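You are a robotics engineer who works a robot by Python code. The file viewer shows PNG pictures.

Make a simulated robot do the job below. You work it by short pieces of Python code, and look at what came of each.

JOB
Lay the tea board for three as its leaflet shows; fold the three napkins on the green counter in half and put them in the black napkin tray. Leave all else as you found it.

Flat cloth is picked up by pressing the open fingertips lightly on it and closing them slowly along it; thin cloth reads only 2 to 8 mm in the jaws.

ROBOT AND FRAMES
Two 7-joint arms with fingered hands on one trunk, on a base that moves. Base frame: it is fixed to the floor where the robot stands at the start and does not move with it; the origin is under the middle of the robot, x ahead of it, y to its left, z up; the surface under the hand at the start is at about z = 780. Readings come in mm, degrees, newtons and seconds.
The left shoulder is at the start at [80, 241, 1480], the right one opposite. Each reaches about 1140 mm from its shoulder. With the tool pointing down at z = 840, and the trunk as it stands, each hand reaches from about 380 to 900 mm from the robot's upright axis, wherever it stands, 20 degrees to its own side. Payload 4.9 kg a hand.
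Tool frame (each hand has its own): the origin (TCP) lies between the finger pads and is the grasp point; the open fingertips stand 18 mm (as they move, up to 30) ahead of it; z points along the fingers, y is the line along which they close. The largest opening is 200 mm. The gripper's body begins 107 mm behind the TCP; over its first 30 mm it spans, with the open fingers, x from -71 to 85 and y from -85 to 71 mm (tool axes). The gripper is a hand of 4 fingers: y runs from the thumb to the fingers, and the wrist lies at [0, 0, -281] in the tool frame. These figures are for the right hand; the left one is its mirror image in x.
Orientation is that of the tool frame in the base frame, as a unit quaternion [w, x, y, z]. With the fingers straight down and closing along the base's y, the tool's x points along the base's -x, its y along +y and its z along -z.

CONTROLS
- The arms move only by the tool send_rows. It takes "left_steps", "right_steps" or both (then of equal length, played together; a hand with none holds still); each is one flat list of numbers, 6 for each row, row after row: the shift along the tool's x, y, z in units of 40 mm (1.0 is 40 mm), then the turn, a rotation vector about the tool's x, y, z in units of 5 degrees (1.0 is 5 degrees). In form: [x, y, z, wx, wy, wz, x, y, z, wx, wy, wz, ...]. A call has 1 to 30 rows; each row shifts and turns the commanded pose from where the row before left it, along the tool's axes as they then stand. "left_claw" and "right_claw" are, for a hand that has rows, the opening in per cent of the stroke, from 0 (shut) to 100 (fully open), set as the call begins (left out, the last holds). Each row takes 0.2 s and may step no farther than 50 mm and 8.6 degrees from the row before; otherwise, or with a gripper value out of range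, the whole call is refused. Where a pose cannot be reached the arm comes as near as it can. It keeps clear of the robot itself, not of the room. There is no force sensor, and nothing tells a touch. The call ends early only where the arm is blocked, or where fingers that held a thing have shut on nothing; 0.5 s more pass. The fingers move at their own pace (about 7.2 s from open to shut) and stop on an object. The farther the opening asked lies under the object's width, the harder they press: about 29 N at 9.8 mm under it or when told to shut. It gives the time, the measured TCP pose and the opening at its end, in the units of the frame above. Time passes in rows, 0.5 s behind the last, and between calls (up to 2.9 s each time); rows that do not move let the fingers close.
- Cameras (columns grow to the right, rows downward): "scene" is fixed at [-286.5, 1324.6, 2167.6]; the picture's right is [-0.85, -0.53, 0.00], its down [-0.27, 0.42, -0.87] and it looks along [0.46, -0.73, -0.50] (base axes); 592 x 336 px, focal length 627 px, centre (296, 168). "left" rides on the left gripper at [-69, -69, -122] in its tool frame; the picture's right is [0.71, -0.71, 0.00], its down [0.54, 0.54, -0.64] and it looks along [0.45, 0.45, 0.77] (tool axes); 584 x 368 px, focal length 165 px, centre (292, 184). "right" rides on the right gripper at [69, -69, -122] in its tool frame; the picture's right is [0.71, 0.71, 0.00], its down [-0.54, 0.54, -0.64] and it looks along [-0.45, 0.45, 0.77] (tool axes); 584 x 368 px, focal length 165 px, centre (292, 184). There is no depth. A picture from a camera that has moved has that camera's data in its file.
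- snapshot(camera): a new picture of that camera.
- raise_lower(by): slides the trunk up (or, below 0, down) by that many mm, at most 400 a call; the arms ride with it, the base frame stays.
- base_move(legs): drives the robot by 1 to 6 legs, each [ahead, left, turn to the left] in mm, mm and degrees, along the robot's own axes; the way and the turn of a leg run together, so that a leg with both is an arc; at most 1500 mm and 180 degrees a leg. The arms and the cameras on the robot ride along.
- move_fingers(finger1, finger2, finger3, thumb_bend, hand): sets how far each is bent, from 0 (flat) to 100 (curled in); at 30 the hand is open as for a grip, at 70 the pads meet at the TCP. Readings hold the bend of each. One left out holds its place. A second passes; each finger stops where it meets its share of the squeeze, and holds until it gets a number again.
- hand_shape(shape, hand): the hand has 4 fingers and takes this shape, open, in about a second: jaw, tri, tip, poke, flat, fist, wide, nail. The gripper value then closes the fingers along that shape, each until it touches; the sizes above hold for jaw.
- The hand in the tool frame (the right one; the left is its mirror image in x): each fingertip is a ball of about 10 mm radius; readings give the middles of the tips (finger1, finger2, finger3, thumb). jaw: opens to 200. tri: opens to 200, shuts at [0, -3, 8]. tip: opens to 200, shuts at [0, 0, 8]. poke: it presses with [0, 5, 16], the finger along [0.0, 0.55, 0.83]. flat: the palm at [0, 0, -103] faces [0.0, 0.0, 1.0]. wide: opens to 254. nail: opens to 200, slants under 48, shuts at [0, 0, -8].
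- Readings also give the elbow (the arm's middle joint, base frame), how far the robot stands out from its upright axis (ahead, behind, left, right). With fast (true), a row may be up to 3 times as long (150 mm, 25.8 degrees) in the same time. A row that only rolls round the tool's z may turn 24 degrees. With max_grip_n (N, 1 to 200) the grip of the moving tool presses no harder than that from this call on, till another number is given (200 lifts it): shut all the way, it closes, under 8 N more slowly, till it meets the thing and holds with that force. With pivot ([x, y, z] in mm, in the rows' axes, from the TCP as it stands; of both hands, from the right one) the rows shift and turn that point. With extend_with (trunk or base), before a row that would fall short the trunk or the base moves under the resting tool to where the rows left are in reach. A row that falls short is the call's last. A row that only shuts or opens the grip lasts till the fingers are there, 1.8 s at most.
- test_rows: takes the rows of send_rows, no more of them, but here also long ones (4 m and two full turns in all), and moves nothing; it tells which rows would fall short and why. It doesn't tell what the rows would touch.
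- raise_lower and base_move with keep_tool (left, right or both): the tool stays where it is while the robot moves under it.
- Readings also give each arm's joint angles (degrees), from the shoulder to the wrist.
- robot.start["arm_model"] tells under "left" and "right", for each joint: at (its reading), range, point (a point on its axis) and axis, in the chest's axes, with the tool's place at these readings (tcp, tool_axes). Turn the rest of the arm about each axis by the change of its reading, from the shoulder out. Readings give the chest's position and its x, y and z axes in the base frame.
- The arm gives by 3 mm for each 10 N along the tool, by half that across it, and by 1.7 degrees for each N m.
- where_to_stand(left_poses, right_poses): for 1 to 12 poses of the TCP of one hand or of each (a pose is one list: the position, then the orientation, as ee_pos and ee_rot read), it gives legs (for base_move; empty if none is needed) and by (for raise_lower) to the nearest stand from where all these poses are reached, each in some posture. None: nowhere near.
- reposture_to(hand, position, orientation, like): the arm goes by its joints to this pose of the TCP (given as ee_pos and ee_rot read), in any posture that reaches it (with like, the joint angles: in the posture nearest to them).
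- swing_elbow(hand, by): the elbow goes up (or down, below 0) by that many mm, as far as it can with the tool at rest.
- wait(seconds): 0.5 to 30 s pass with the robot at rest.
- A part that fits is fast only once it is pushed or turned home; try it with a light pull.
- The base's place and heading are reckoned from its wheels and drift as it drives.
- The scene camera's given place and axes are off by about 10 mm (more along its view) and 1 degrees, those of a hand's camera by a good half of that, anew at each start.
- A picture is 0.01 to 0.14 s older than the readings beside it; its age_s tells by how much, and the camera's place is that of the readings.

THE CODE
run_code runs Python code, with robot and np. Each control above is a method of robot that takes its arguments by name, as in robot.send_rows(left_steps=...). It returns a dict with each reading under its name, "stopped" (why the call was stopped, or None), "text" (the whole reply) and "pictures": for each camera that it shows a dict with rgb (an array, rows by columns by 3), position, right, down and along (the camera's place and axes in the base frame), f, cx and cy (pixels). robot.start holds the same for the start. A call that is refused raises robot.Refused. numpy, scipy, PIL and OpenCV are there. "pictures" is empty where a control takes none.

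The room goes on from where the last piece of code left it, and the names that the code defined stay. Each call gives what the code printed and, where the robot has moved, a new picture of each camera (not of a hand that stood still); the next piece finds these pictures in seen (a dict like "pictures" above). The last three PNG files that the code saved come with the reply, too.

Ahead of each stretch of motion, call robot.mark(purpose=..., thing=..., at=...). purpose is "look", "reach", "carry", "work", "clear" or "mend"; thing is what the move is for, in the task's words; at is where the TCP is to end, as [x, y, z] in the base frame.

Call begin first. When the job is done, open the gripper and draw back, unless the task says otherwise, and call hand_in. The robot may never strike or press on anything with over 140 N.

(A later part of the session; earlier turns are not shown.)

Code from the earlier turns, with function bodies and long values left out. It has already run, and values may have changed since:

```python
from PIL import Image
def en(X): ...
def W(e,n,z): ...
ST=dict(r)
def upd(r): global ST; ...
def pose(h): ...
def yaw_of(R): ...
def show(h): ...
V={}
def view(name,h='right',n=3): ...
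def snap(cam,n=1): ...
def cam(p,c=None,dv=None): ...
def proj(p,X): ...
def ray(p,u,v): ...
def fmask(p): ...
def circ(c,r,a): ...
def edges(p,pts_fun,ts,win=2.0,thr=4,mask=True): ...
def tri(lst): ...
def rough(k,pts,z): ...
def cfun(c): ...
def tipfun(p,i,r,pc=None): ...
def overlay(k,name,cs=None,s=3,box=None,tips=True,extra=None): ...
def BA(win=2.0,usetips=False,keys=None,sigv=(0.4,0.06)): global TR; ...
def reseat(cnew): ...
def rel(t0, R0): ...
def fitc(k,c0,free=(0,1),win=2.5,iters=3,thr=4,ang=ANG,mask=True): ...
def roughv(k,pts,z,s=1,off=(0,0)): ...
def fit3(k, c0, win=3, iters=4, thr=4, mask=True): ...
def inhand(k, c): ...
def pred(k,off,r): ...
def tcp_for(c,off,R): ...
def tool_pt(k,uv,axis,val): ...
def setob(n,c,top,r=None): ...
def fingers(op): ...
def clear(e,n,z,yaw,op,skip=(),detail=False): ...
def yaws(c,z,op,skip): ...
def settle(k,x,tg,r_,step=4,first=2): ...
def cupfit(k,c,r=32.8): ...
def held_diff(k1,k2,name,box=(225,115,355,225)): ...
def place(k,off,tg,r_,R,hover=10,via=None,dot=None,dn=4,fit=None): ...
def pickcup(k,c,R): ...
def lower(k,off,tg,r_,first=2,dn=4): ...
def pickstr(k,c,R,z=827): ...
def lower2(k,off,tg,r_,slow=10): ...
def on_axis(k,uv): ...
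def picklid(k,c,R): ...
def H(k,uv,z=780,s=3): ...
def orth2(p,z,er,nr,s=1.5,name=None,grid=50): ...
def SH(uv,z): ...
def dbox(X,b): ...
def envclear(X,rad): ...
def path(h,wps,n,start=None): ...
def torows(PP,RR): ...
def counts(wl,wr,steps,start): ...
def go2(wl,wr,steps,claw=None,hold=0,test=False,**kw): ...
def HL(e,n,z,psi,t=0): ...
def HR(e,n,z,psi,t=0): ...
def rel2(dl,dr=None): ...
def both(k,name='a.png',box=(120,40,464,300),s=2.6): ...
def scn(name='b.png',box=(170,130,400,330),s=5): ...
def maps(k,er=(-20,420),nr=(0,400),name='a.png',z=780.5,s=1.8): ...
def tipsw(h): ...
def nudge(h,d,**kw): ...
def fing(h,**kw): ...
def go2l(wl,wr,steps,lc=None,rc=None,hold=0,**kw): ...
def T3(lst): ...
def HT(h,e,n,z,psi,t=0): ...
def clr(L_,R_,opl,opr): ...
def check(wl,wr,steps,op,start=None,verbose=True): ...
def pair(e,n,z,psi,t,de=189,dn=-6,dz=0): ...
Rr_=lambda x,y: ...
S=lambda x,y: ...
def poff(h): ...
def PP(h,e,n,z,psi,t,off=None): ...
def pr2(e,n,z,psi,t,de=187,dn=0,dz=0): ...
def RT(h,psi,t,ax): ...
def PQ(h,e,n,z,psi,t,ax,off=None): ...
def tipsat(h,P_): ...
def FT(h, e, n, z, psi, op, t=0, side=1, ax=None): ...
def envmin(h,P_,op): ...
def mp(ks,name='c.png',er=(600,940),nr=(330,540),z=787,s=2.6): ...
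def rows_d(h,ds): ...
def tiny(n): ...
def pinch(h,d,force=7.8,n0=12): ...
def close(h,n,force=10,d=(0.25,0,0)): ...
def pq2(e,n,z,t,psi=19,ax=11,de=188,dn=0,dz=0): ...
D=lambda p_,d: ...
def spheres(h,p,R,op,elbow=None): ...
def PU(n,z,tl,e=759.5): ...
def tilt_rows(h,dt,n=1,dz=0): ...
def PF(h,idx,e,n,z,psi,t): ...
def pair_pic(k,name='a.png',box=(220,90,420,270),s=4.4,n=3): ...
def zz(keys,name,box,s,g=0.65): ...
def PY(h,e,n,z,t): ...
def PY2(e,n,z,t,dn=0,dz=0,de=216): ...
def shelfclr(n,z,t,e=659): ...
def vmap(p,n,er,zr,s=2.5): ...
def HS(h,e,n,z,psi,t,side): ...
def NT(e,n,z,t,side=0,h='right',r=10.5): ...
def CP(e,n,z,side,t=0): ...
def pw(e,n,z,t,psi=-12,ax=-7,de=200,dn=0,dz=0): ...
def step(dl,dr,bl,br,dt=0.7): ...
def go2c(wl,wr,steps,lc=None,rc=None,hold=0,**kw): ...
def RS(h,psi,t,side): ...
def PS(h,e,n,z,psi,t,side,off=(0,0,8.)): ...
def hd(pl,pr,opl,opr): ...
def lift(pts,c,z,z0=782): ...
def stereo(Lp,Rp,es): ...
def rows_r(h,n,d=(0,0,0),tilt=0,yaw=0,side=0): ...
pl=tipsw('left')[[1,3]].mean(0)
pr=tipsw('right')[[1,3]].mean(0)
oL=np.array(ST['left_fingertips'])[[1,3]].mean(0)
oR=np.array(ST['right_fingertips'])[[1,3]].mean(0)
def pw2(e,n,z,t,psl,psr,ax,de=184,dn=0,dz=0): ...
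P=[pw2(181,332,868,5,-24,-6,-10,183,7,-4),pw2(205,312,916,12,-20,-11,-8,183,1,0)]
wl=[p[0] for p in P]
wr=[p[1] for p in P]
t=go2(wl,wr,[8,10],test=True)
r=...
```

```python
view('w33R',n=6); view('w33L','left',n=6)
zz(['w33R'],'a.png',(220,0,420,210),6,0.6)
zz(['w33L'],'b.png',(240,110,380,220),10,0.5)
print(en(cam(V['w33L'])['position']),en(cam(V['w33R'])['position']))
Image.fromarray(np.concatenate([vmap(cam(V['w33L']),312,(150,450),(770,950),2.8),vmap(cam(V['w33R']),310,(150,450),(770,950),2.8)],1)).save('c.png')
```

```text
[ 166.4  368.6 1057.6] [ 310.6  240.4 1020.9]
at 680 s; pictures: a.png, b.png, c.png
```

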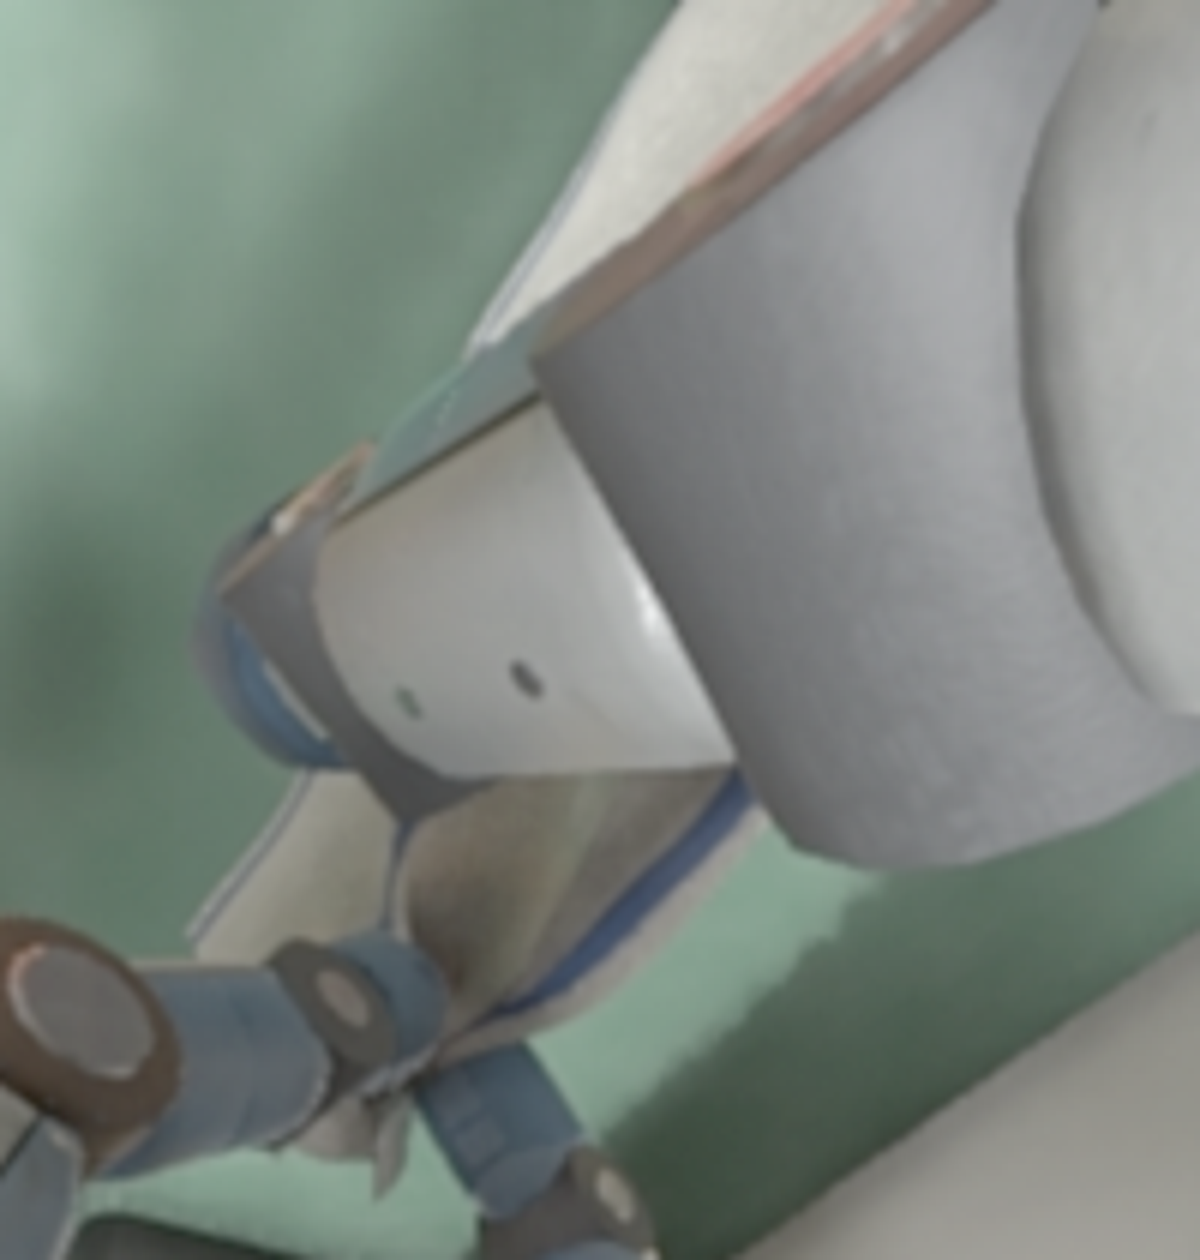

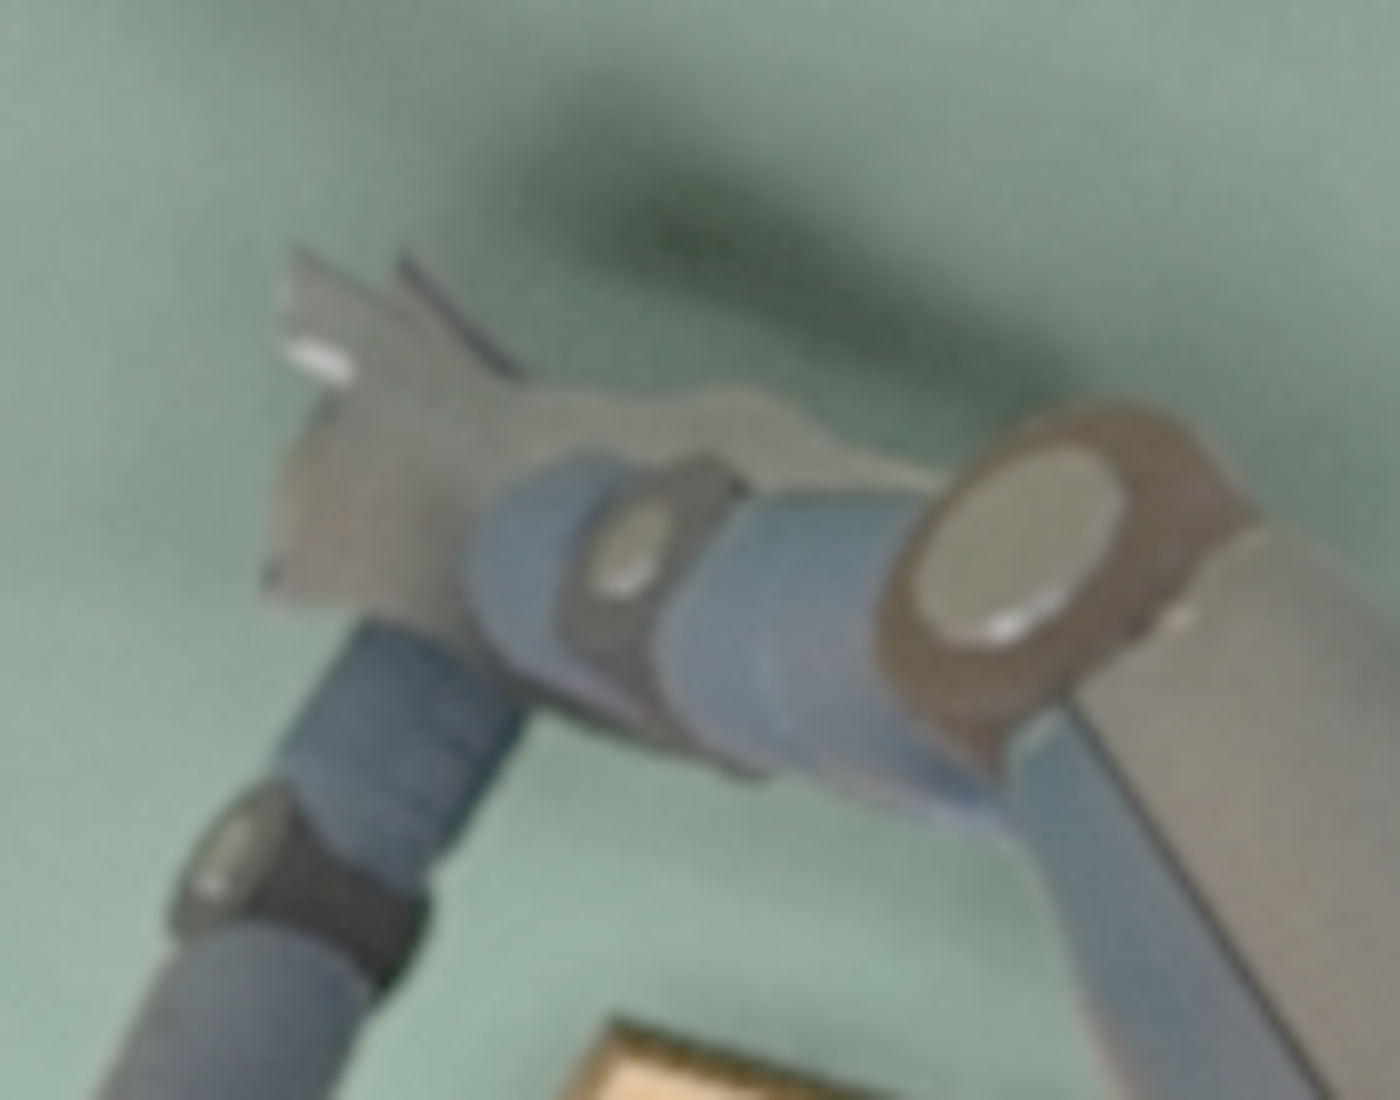

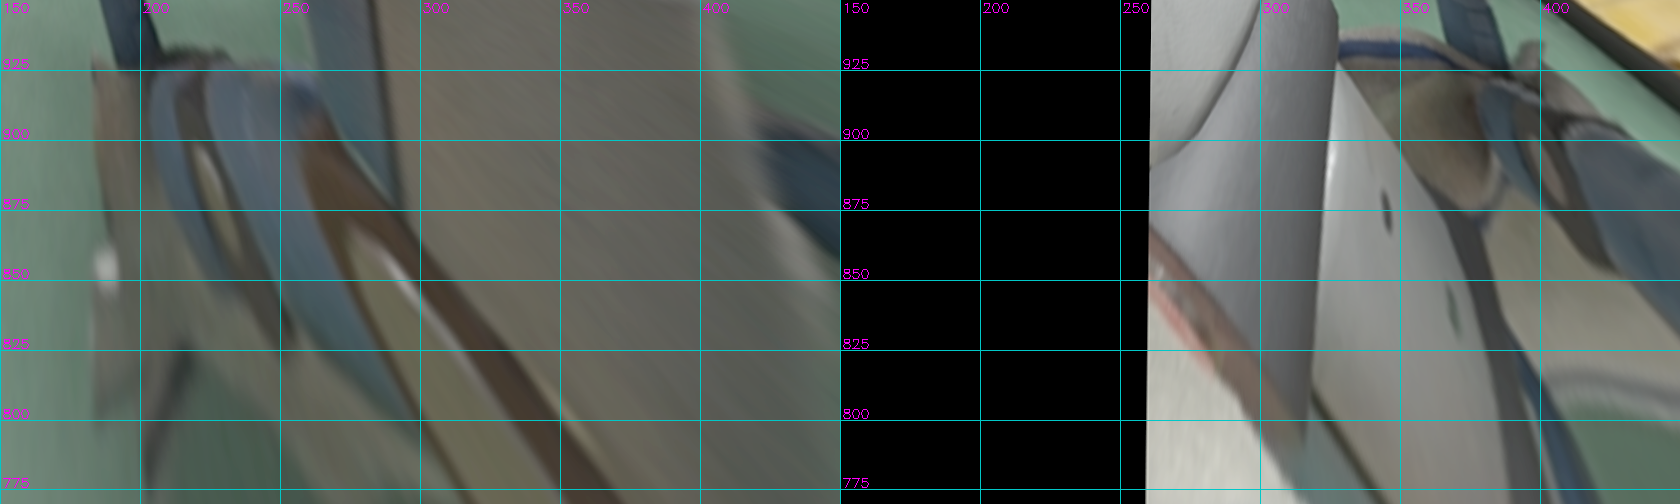

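```python
a=(-19,-13,-7,183)
P=[pw2(260,305,930,15,*a),pw2(590,302,932,24,*a),pw2(645,306,927,26,*a),pw2(663,320,915,26,*a),pw2(664,348,892,26,*a),pw2(664,385,866,26,*a),pw2(664,420,843,26,*a)]
wl=[p[0] for p in P]; wr=[p[1] for p in P]; steps=[16,22,18,12,12,12,12]
T=check(wl,wr,steps,0)
print(go2(wl,wr,[60]*7,test=True)[:300])
```

```text
rows [4, 15, 4, 3, 4, 4, 4] {} hands [5, 5, 6, 7, 7, 7, 7, 8, 8, 8, 8, 8, 8, 8, 8, 8, 8, 8, 8, 8, 8, 8, 9, 8, 8, 8, 8, 8, 8, 8, 8, 8, 8, 8, 8, 8, 8, 8, 8] {'left': [-6.0, 63.0, -82.0, 68.0, 38.0, -76.0, -122.0], 'right': [48.0, 103.0, -141.0, 99.0, 54.0, -28.0, 92.0]}
every row is in reach
left fingertips at the last pose, as now bent (base frame): [[896.0, -456.0, 874.0], [815.0, -567.0, 839.0], [738.0, -685.0, 849.0], [828.0, -576.0, 850.0]]
right fingertips at the last pose, as now bent (base frame): [[831.0, -617.0, 866.0], [779.0, -752.0, 846.0], [690.0, -87
at 680 s; pictures: scene
```

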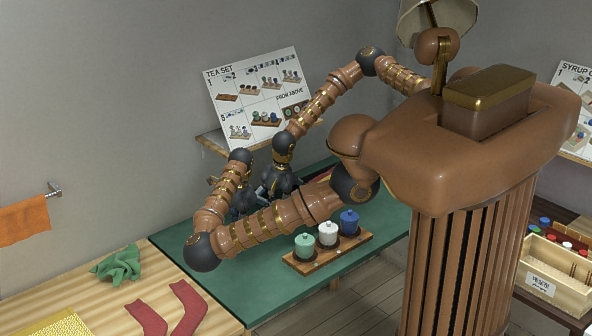

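```python
robot.mark(purpose='carry',thing='white napkin',at=[float(x) for x in wl[-1][0]])
r=go2(wl,wr,steps)
print(ST['right_fingertips'][1::2],ST['left_fingertips'][1::2],r['stopped'])
both('w34',name='a.png',box=(120,0,464,328),s=2.4)
mp(['w34L','w34R'],'c.png',er=(600,940),nr=(290,540),z=795,s=2.5)
```

```text
left t 689.1 enz [664.2 418.3 852.2] yaw 71.9 zaxis [0.06, 0.434, -0.899] open 125.2 q [-4.5, 62.1, -82.4, 70.6, 36.9, -77.1, -122.2] stopped None
right t 689.1 enz [846.6 415.3 847.6] yaw -102.4 zaxis [0.051, 0.438, -0.897] open 131.0 q [56.1, 94.6, -128.3, 100.7, 54.1, -39.1, 81.1] stopped None
[[-0.2, 11.8, 7.1], [0.4, -7.5, 7.6]] [[1.0, 13.0, 9.2], [-0.1, -6.3, 5.5]] None
at 689 s; pictures: scene, right, left, a.png, c.png
```

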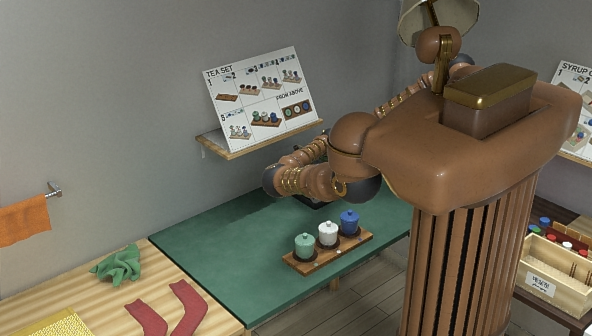

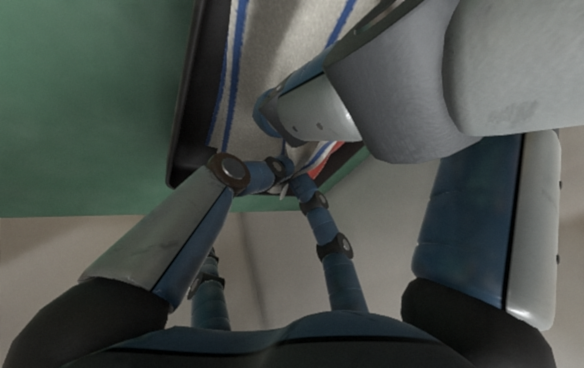

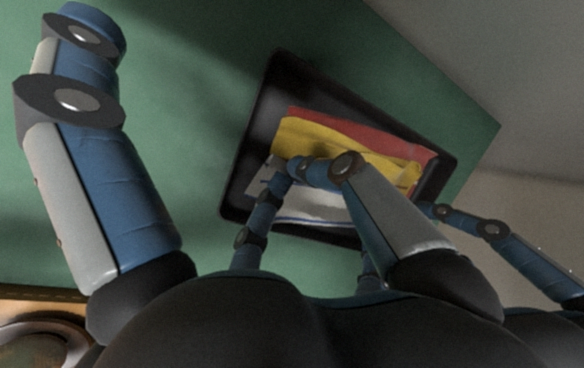

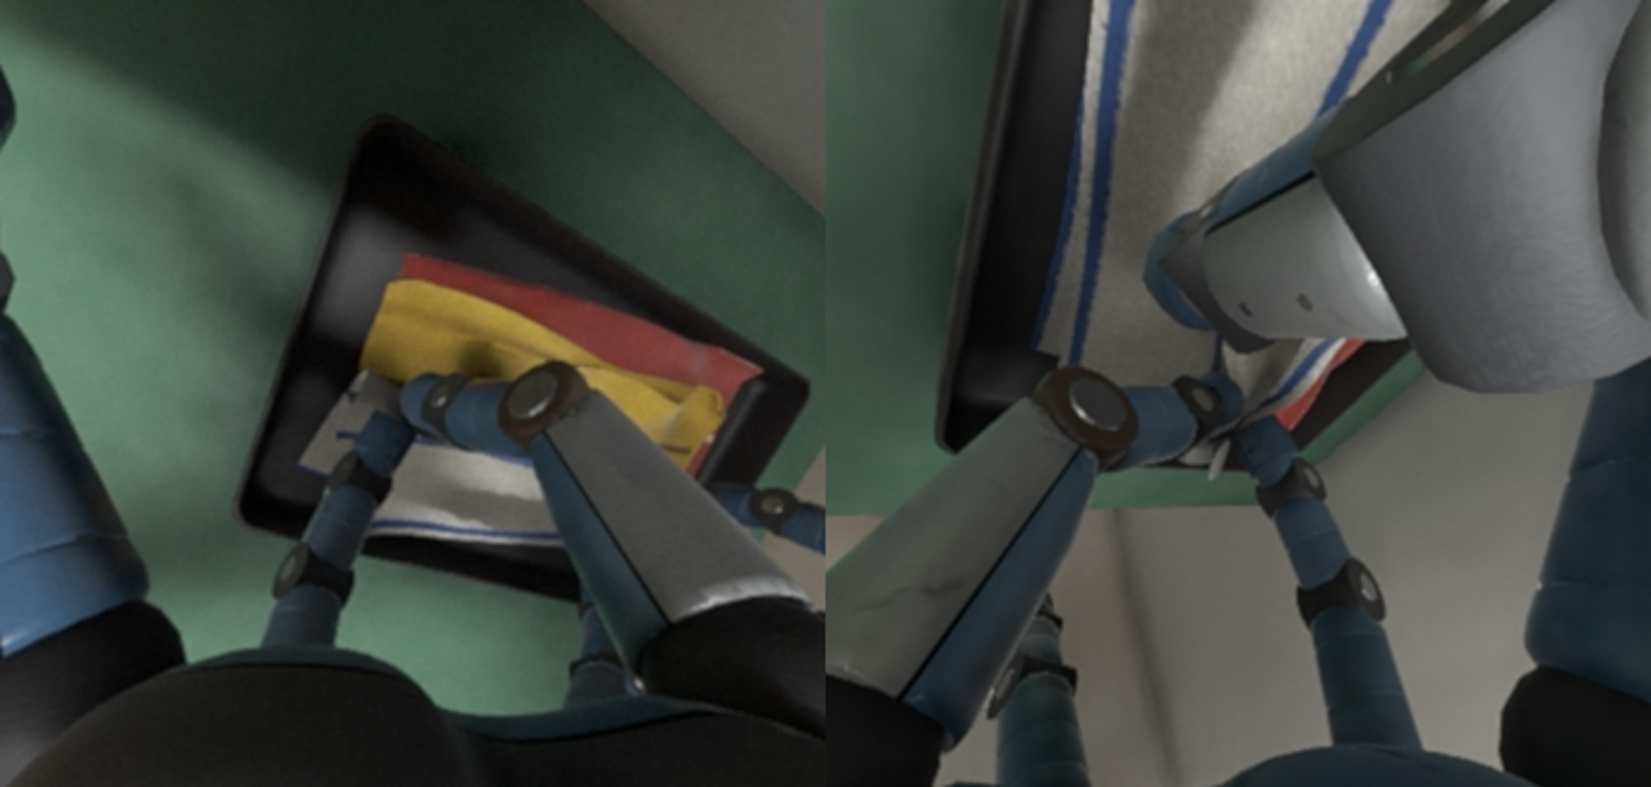

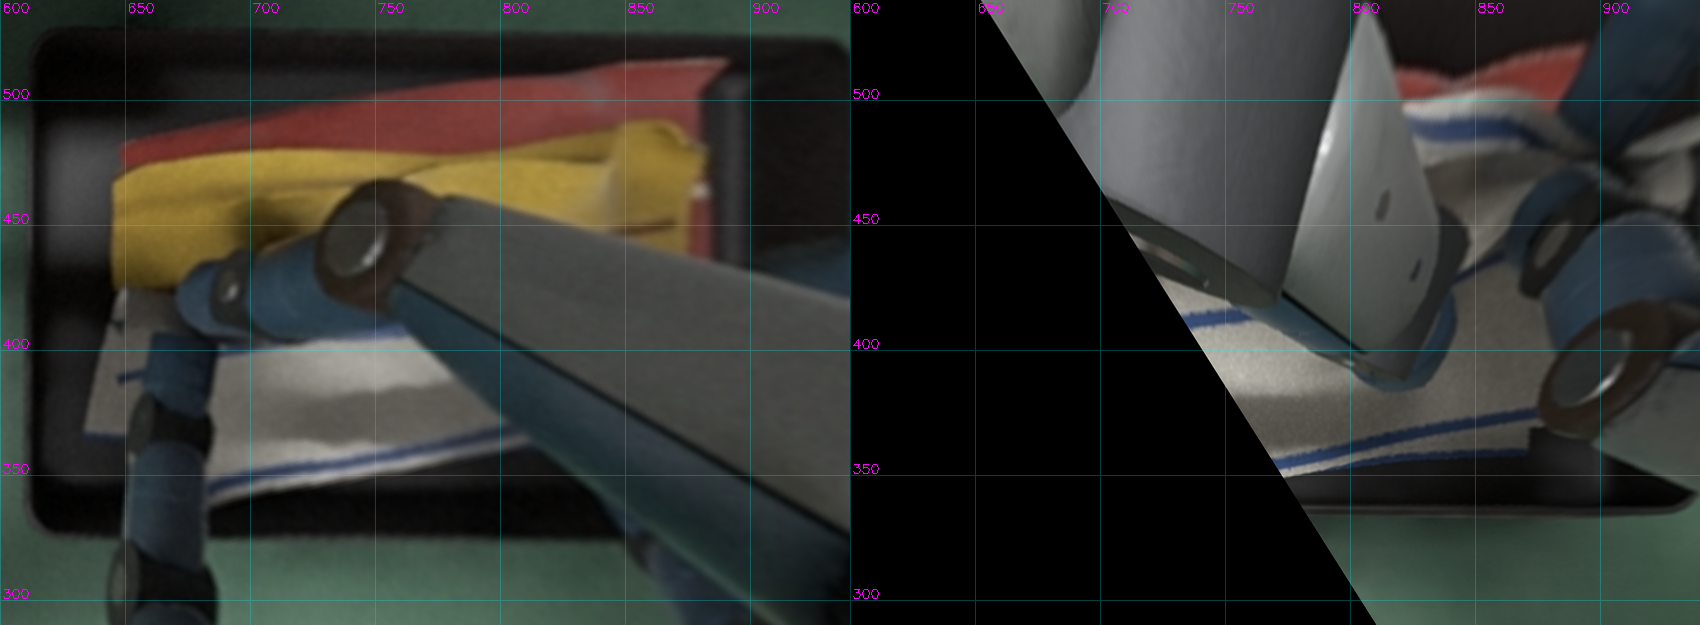

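```python
P=[pw2(664,450,828,26,-19,-13,-7,183,-6,0),pw2(664,480,818,27,-19,-13,-7,183,-14,0)]
wl=[p[0] for p in P]; wr=[p[1] for p in P]; steps=[10,9]
T=check(wl,wr,steps,0)
t=go2(wl,wr,steps,test=True); print(t[:60])
if t.startswith('every'):
    robot.mark(purpose='carry',thing='white napkin',at=[float(x) for x in wl[-1][0]])
    r=go2(wl,wr,steps)
    print(ST['right_fingertips'][1::2],ST['left_fingertips'][1::2],r['stopped'],np.round(tipsw('left')).tolist(),np.round(tipsw('right')).tolist())
    both('w35',name='a.png',box=(120,0,464,328),s=2.4)
    mp(['w35L','w35R'],'c.png',er=(600,940),nr=(290,540),z=792,s=2.5)
```

```text
rows [4, 4] {('left', 'shelf'): (20.9, 8), ('left', 'trF'): (20.9, 8), ('left', 'trL'): (24.4, 8)} hands [7, 8, 7, 5, 4, 2, 0, -1, -3] {'left': [-11.0, 64.0, -80.0, 53.0, 39.0, -67.0, -129.0], 'right': [51.0, 91.0, -129.0, 90.0, 58.0, -36.0, 76.0]}
every row is in reach
left fingertips at the last pose, as n
left t 691.2 enz [664.  479.3 826.4] yaw 72.6 zaxis [0.051, 0.449, -0.892] open 125.2 q [-9.8, 63.8, -81.2, 55.0, 39.0, -68.4, -127.9] stopped None
right t 691.2 enz [845.3 460.5 824.5] yaw -102.4 zaxis [0.055, 0.45, -0.891] open 131.0 q [53.2, 89.6, -125.8, 91.8, 56.4, -39.2, 74.9] stopped None
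[[-0.2, 11.8, 7.1], [0.4, -7.5, 7.6]] [[1.0, 13.0, 9.2], [-0.1, -6.3, 5.5]] None [[532.0, 517.0, 848.0], [661.0, 472.0, 812.0], [796.0, 433.0, 822.0], [666.0, 487.0, 824.0]] [[704.0, 485.0, 842.0], [848.0, 474.0, 823.0], [987.0, 424.0, 829.0], [844.0, 457.0, 814.0]]
at 691 s; pictures: scene, right, left, a.png, c.png
```

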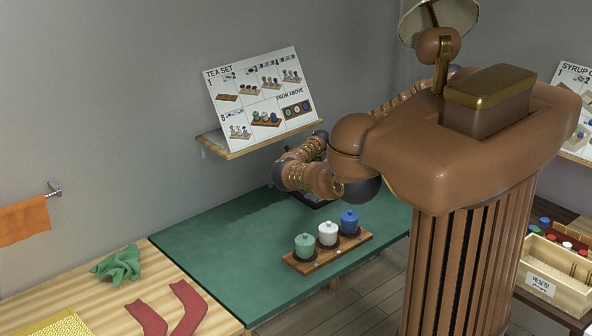

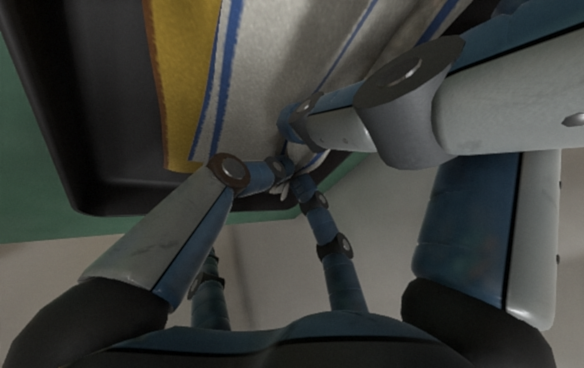

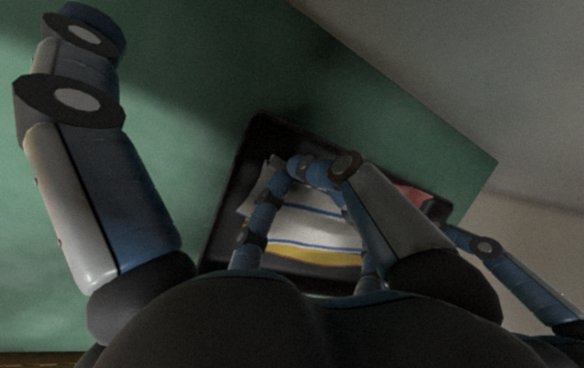

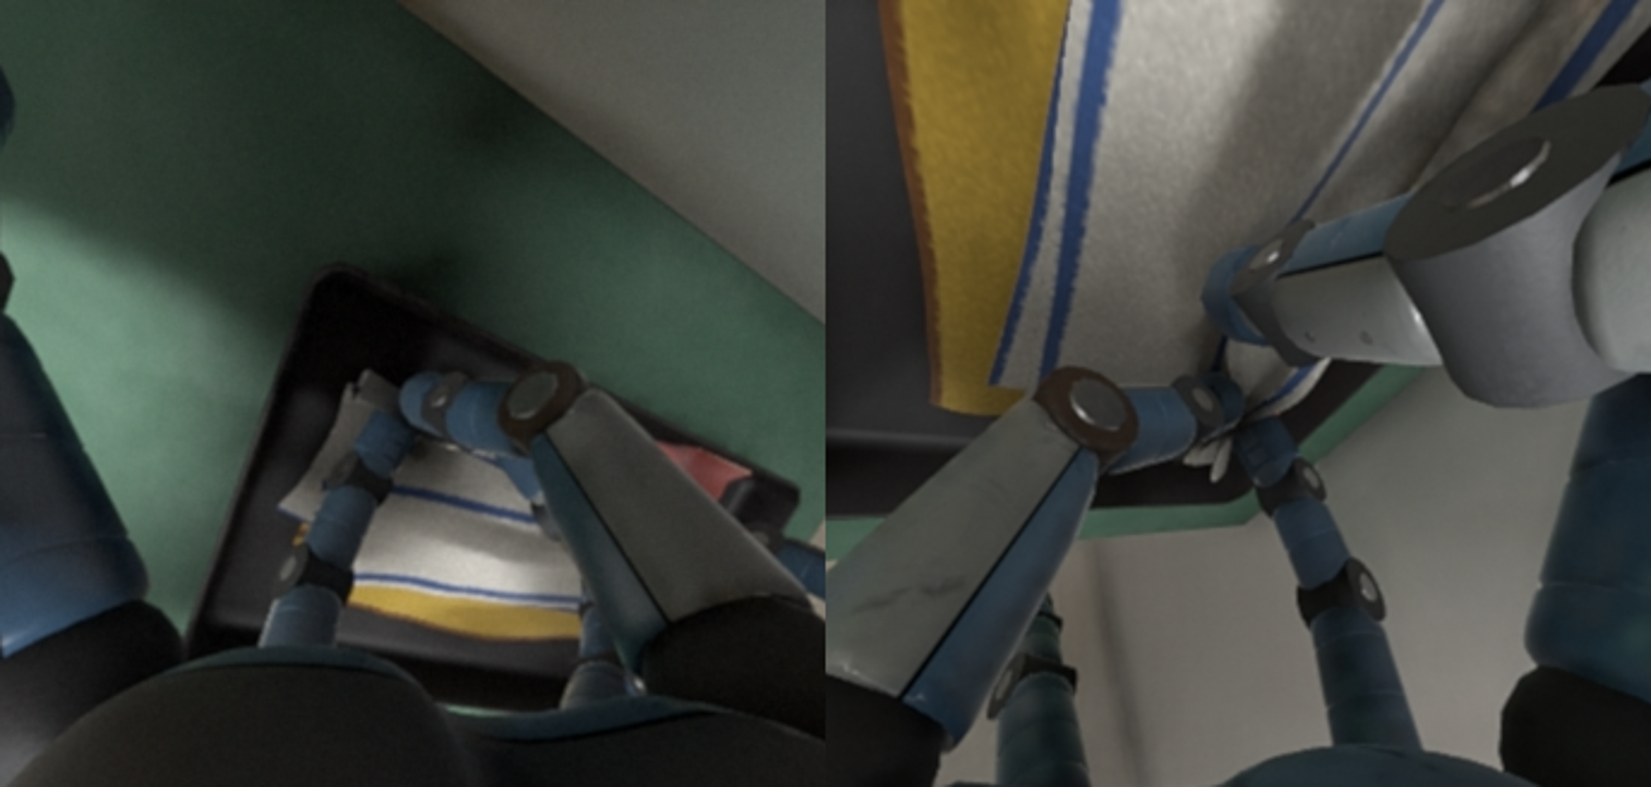

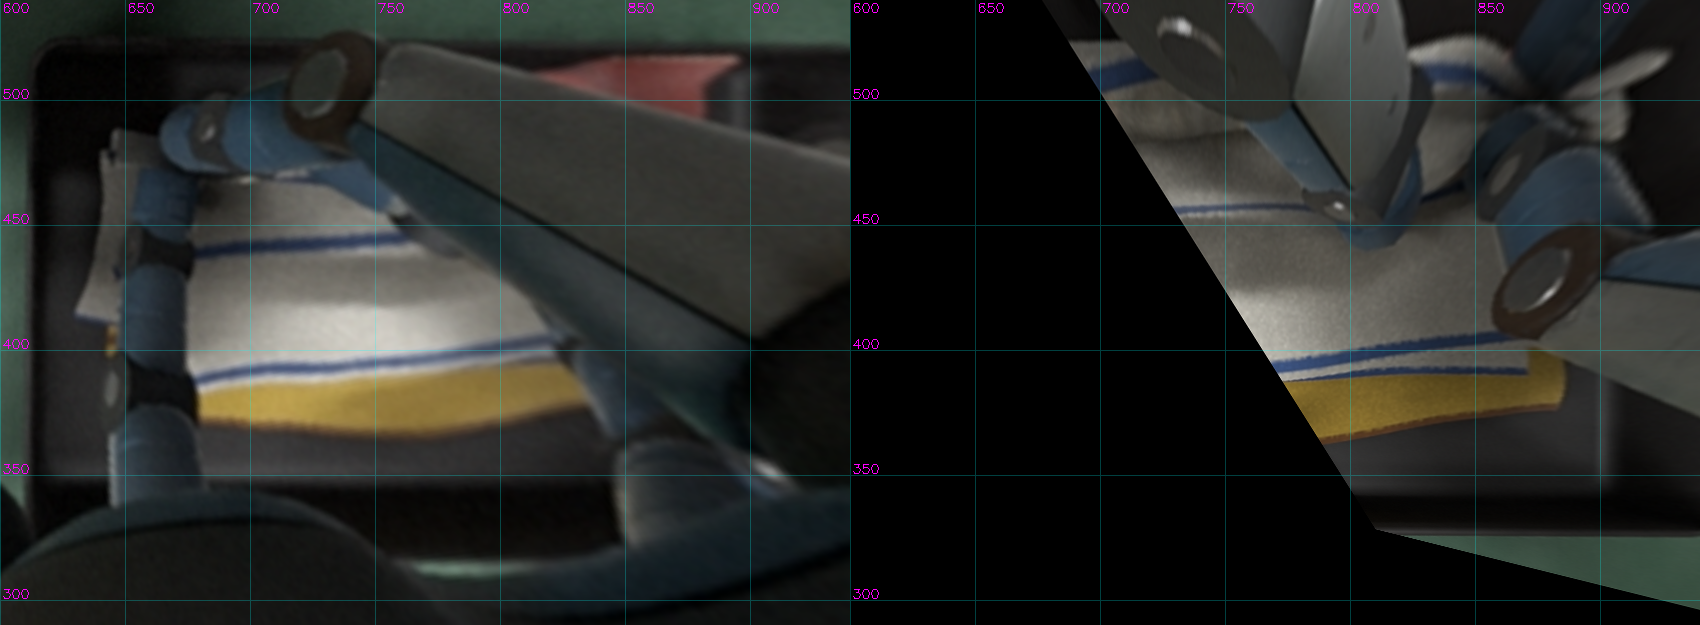

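```python
view('w35R',n=8); view('w35L','left',n=8)
zz(['w35L'],'a.png',(220,130,380,290),7,0.5)
zz(['w35R'],'b.png',(160,60,380,220),7,0.5)
zz(['w34L'],'c.png',(220,130,380,290),7,0.5)
print(en(cam(V['w35L'])['position']),en(cam(V['w35R'])['position']))
```

```text
[617.8 498.3 968.7] [764.2 370.1 900. ]
at 691 s; pictures: a.png, b.png, c.png
```

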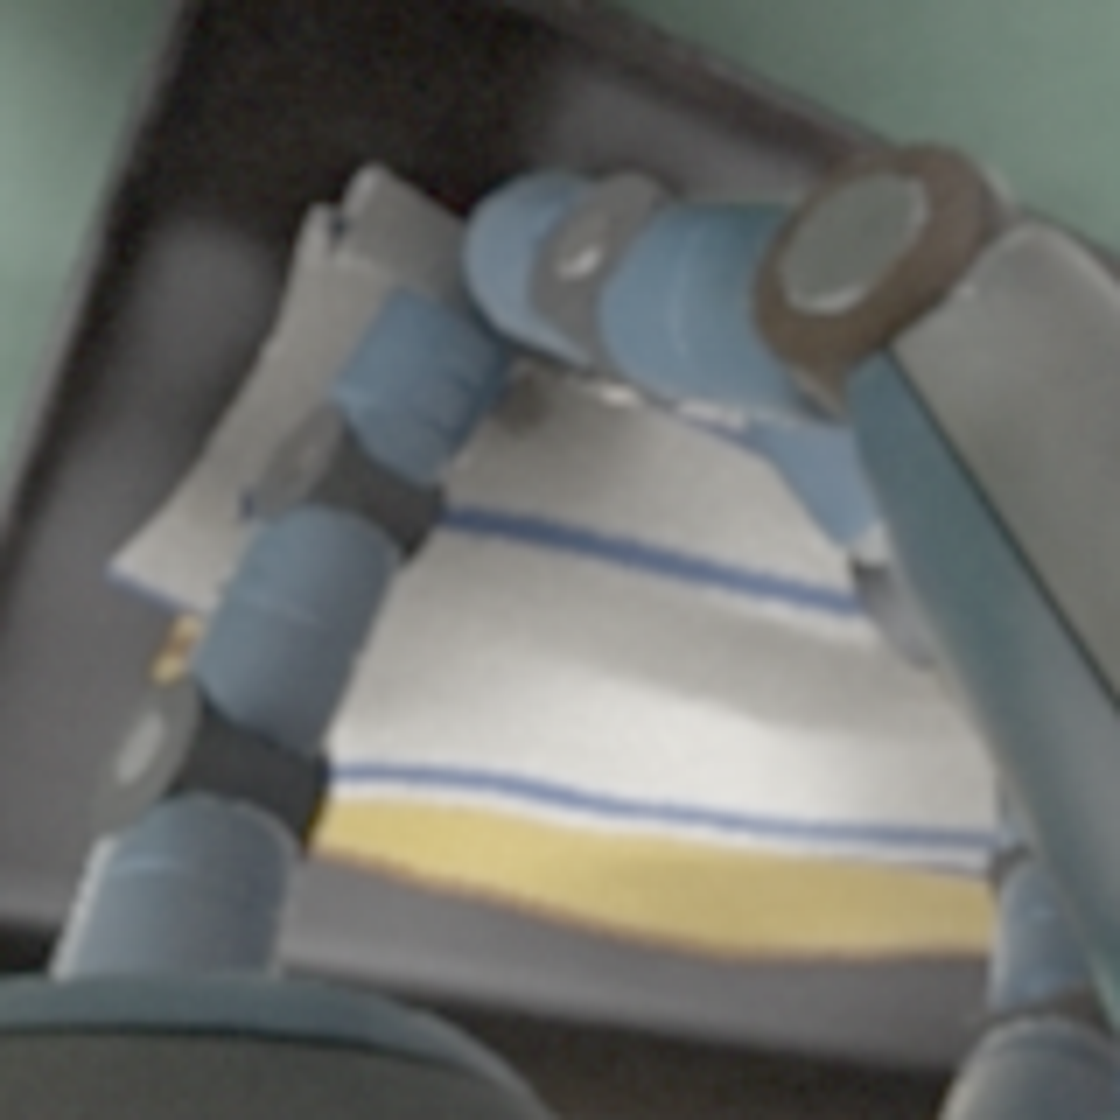

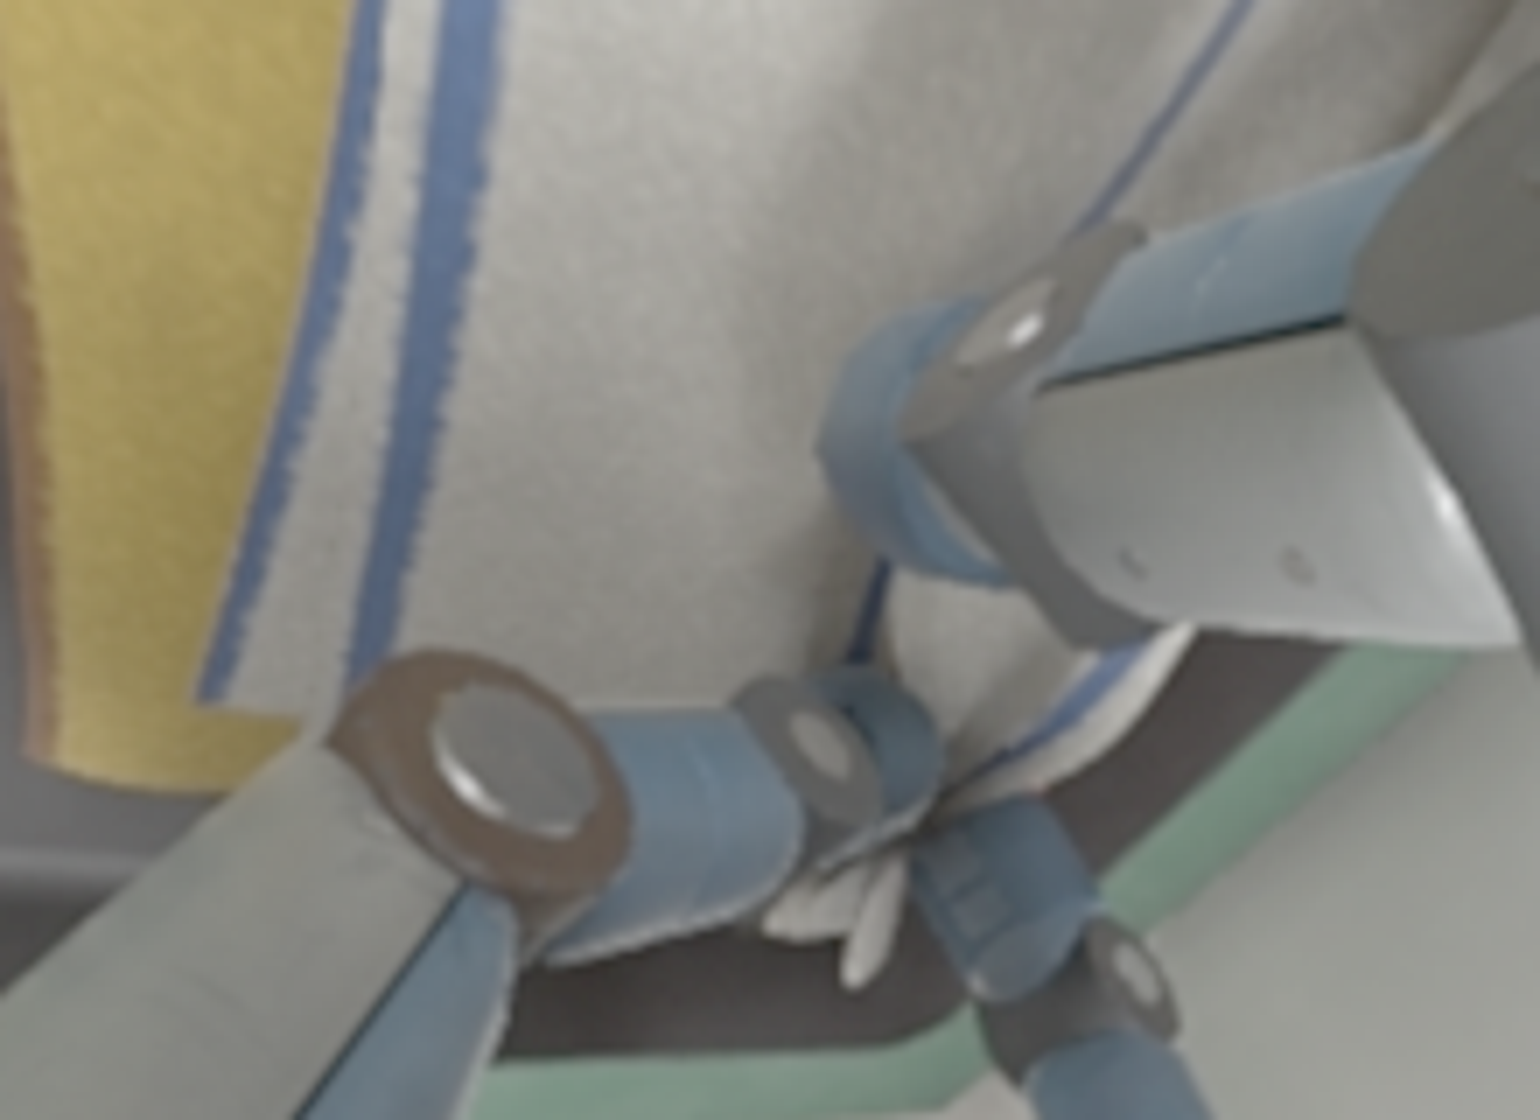

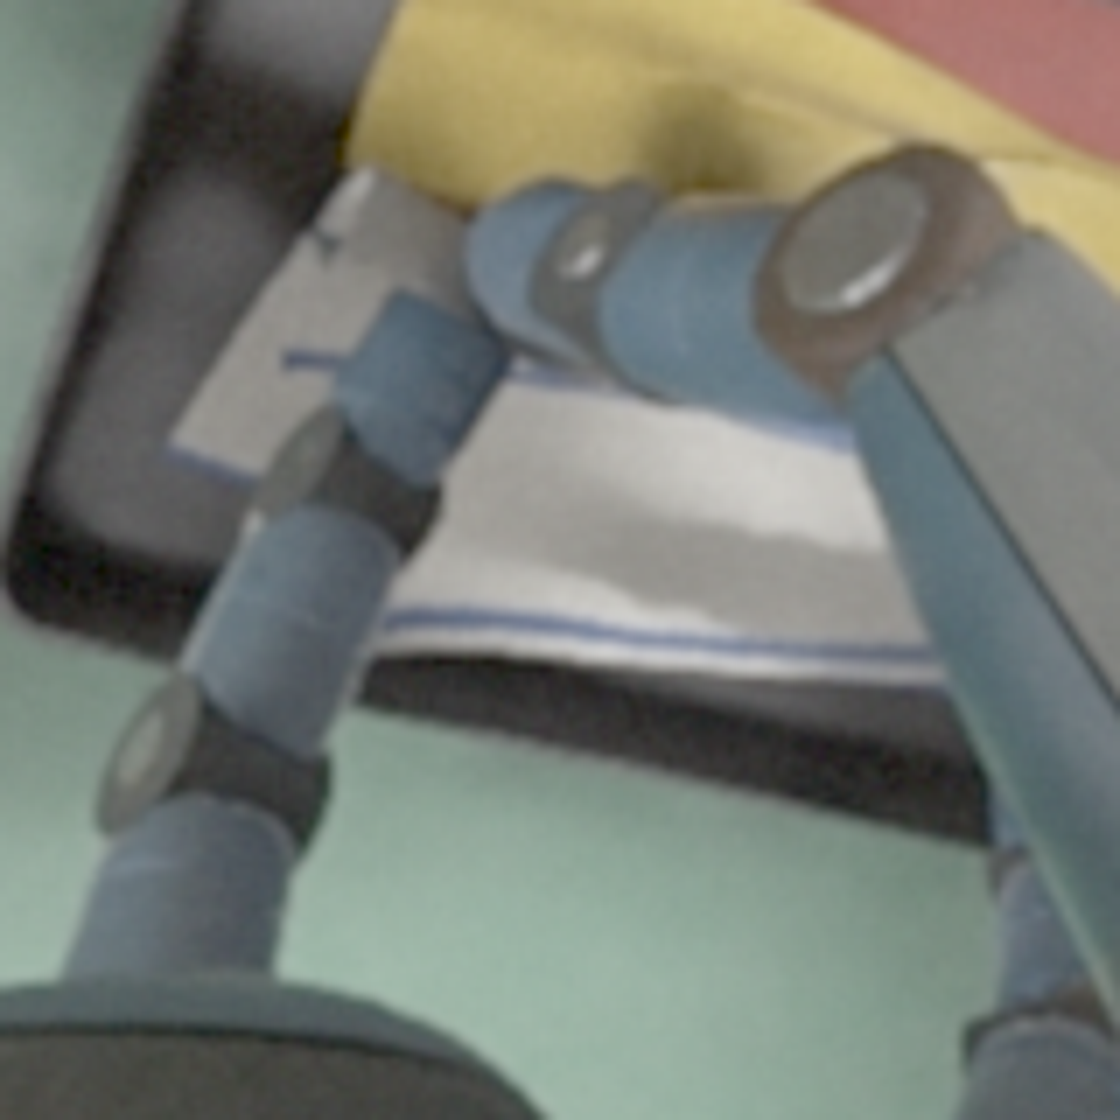

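```python
P=[pw2(662,484,817,29,-20,-13,-7,187,-10,0),pw2(660,503,819,33,-20,-13,-7,191,-10,0),pw2(655,505,845,33,-20,-13,-7,200,-8,0)]
wl=[p[0] for p in P]; wr=[p[1] for p in P]; steps=[3,6,10]
T=check(wl,wr,steps,16)
print(go2(wl,wr,steps,test=True)[:60])
for w in wl: print(np.round(tipsat('left',w)).tolist())
print(hd(pose('left'),pose('right'),0,0))
```

```text
rows [3, 4, 3] {('left', 'shelf'): (13.7, 10), ('left', 'trF'): (10.0, 6), ('left', 'trL'): (14.8, 7), ('right', 'trF'): (11.6, 7)} hands [-4, -2, 0, 3, 3, 3, 3, 3, 5, 6, 8] {'left': [-8.0, 65.0, -83.0, 57.0, 35.0, -66.0, -127.0], 'right': [54.0, 89.0, -124.0, 90.0, 50.0, -38.0, 78.0]}
every row is in reach
left fingertips at the last pose, as n
[[531.0, 522.0, 849.0], [659.0, 476.0, 811.0], [793.0, 434.0, 819.0], [665.0, 491.0, 823.0]]
[[528.0, 539.0, 852.0], [658.0, 496.0, 812.0], [791.0, 453.0, 818.0], [662.0, 509.0, 826.0]]
[[523.0, 541.0, 878.0], [653.0, 498.0, 838.0], [786.0, 455.0, 844.0], [657.0, 511.0, 852.0]]
(np.float64(-4.1), array([746., 415., 891.]), array([752., 443., 902.]))
at 691 s; pictures: scene
```

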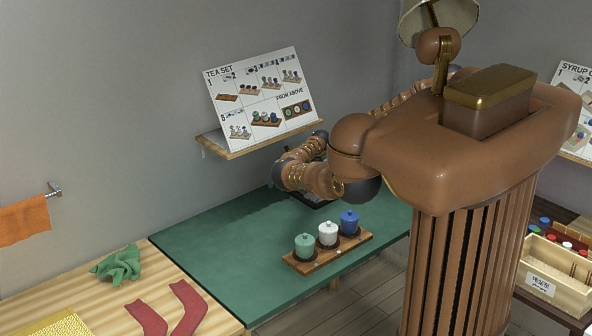

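```python
robot.mark(purpose='clear',thing='white napkin',at=[float(x) for x in wl[1][0]])
r=go2c(wl[:2],wr[:2],[2.5,6],lc=8,rc=8)
print(np.round(tipsw('left')).tolist(),np.round(tipsw('right')).tolist())
both('w36',name='a.png',box=(120,0,464,328),s=2.4)
mp(['w36L','w36R'],'c.png',er=(600,940),nr=(290,540),z=792,s=2.5)
zz(['w36L'],'b.png',(220,130,380,290),7,0.5)
```

```text
left t 693.7 enz [660.1 502.  827.4] yaw 72.1 zaxis [0.065, 0.546, -0.835] open 16.4 q [-8.6, 63.3, -83.3, 55.8, 32.9, -64.6, -125.6] stopped None
right t 693.7 enz [851.  487.8 823.5] yaw -102.0 zaxis [0.067, 0.539, -0.839] open 17.2 q [54.1, 86.1, -123.8, 89.9, 46.2, -38.7, 79.0] stopped None
[[521.0, 539.0, 857.0], [654.0, 492.0, 811.0], [798.0, 451.0, 820.0], [666.0, 521.0, 830.0]] [[709.0, 510.0, 841.0], [855.0, 507.0, 826.0], [993.0, 451.0, 827.0], [847.0, 477.0, 807.0]]
at 694 s; pictures: scene, right, left, a.png, c.png, b.png
```

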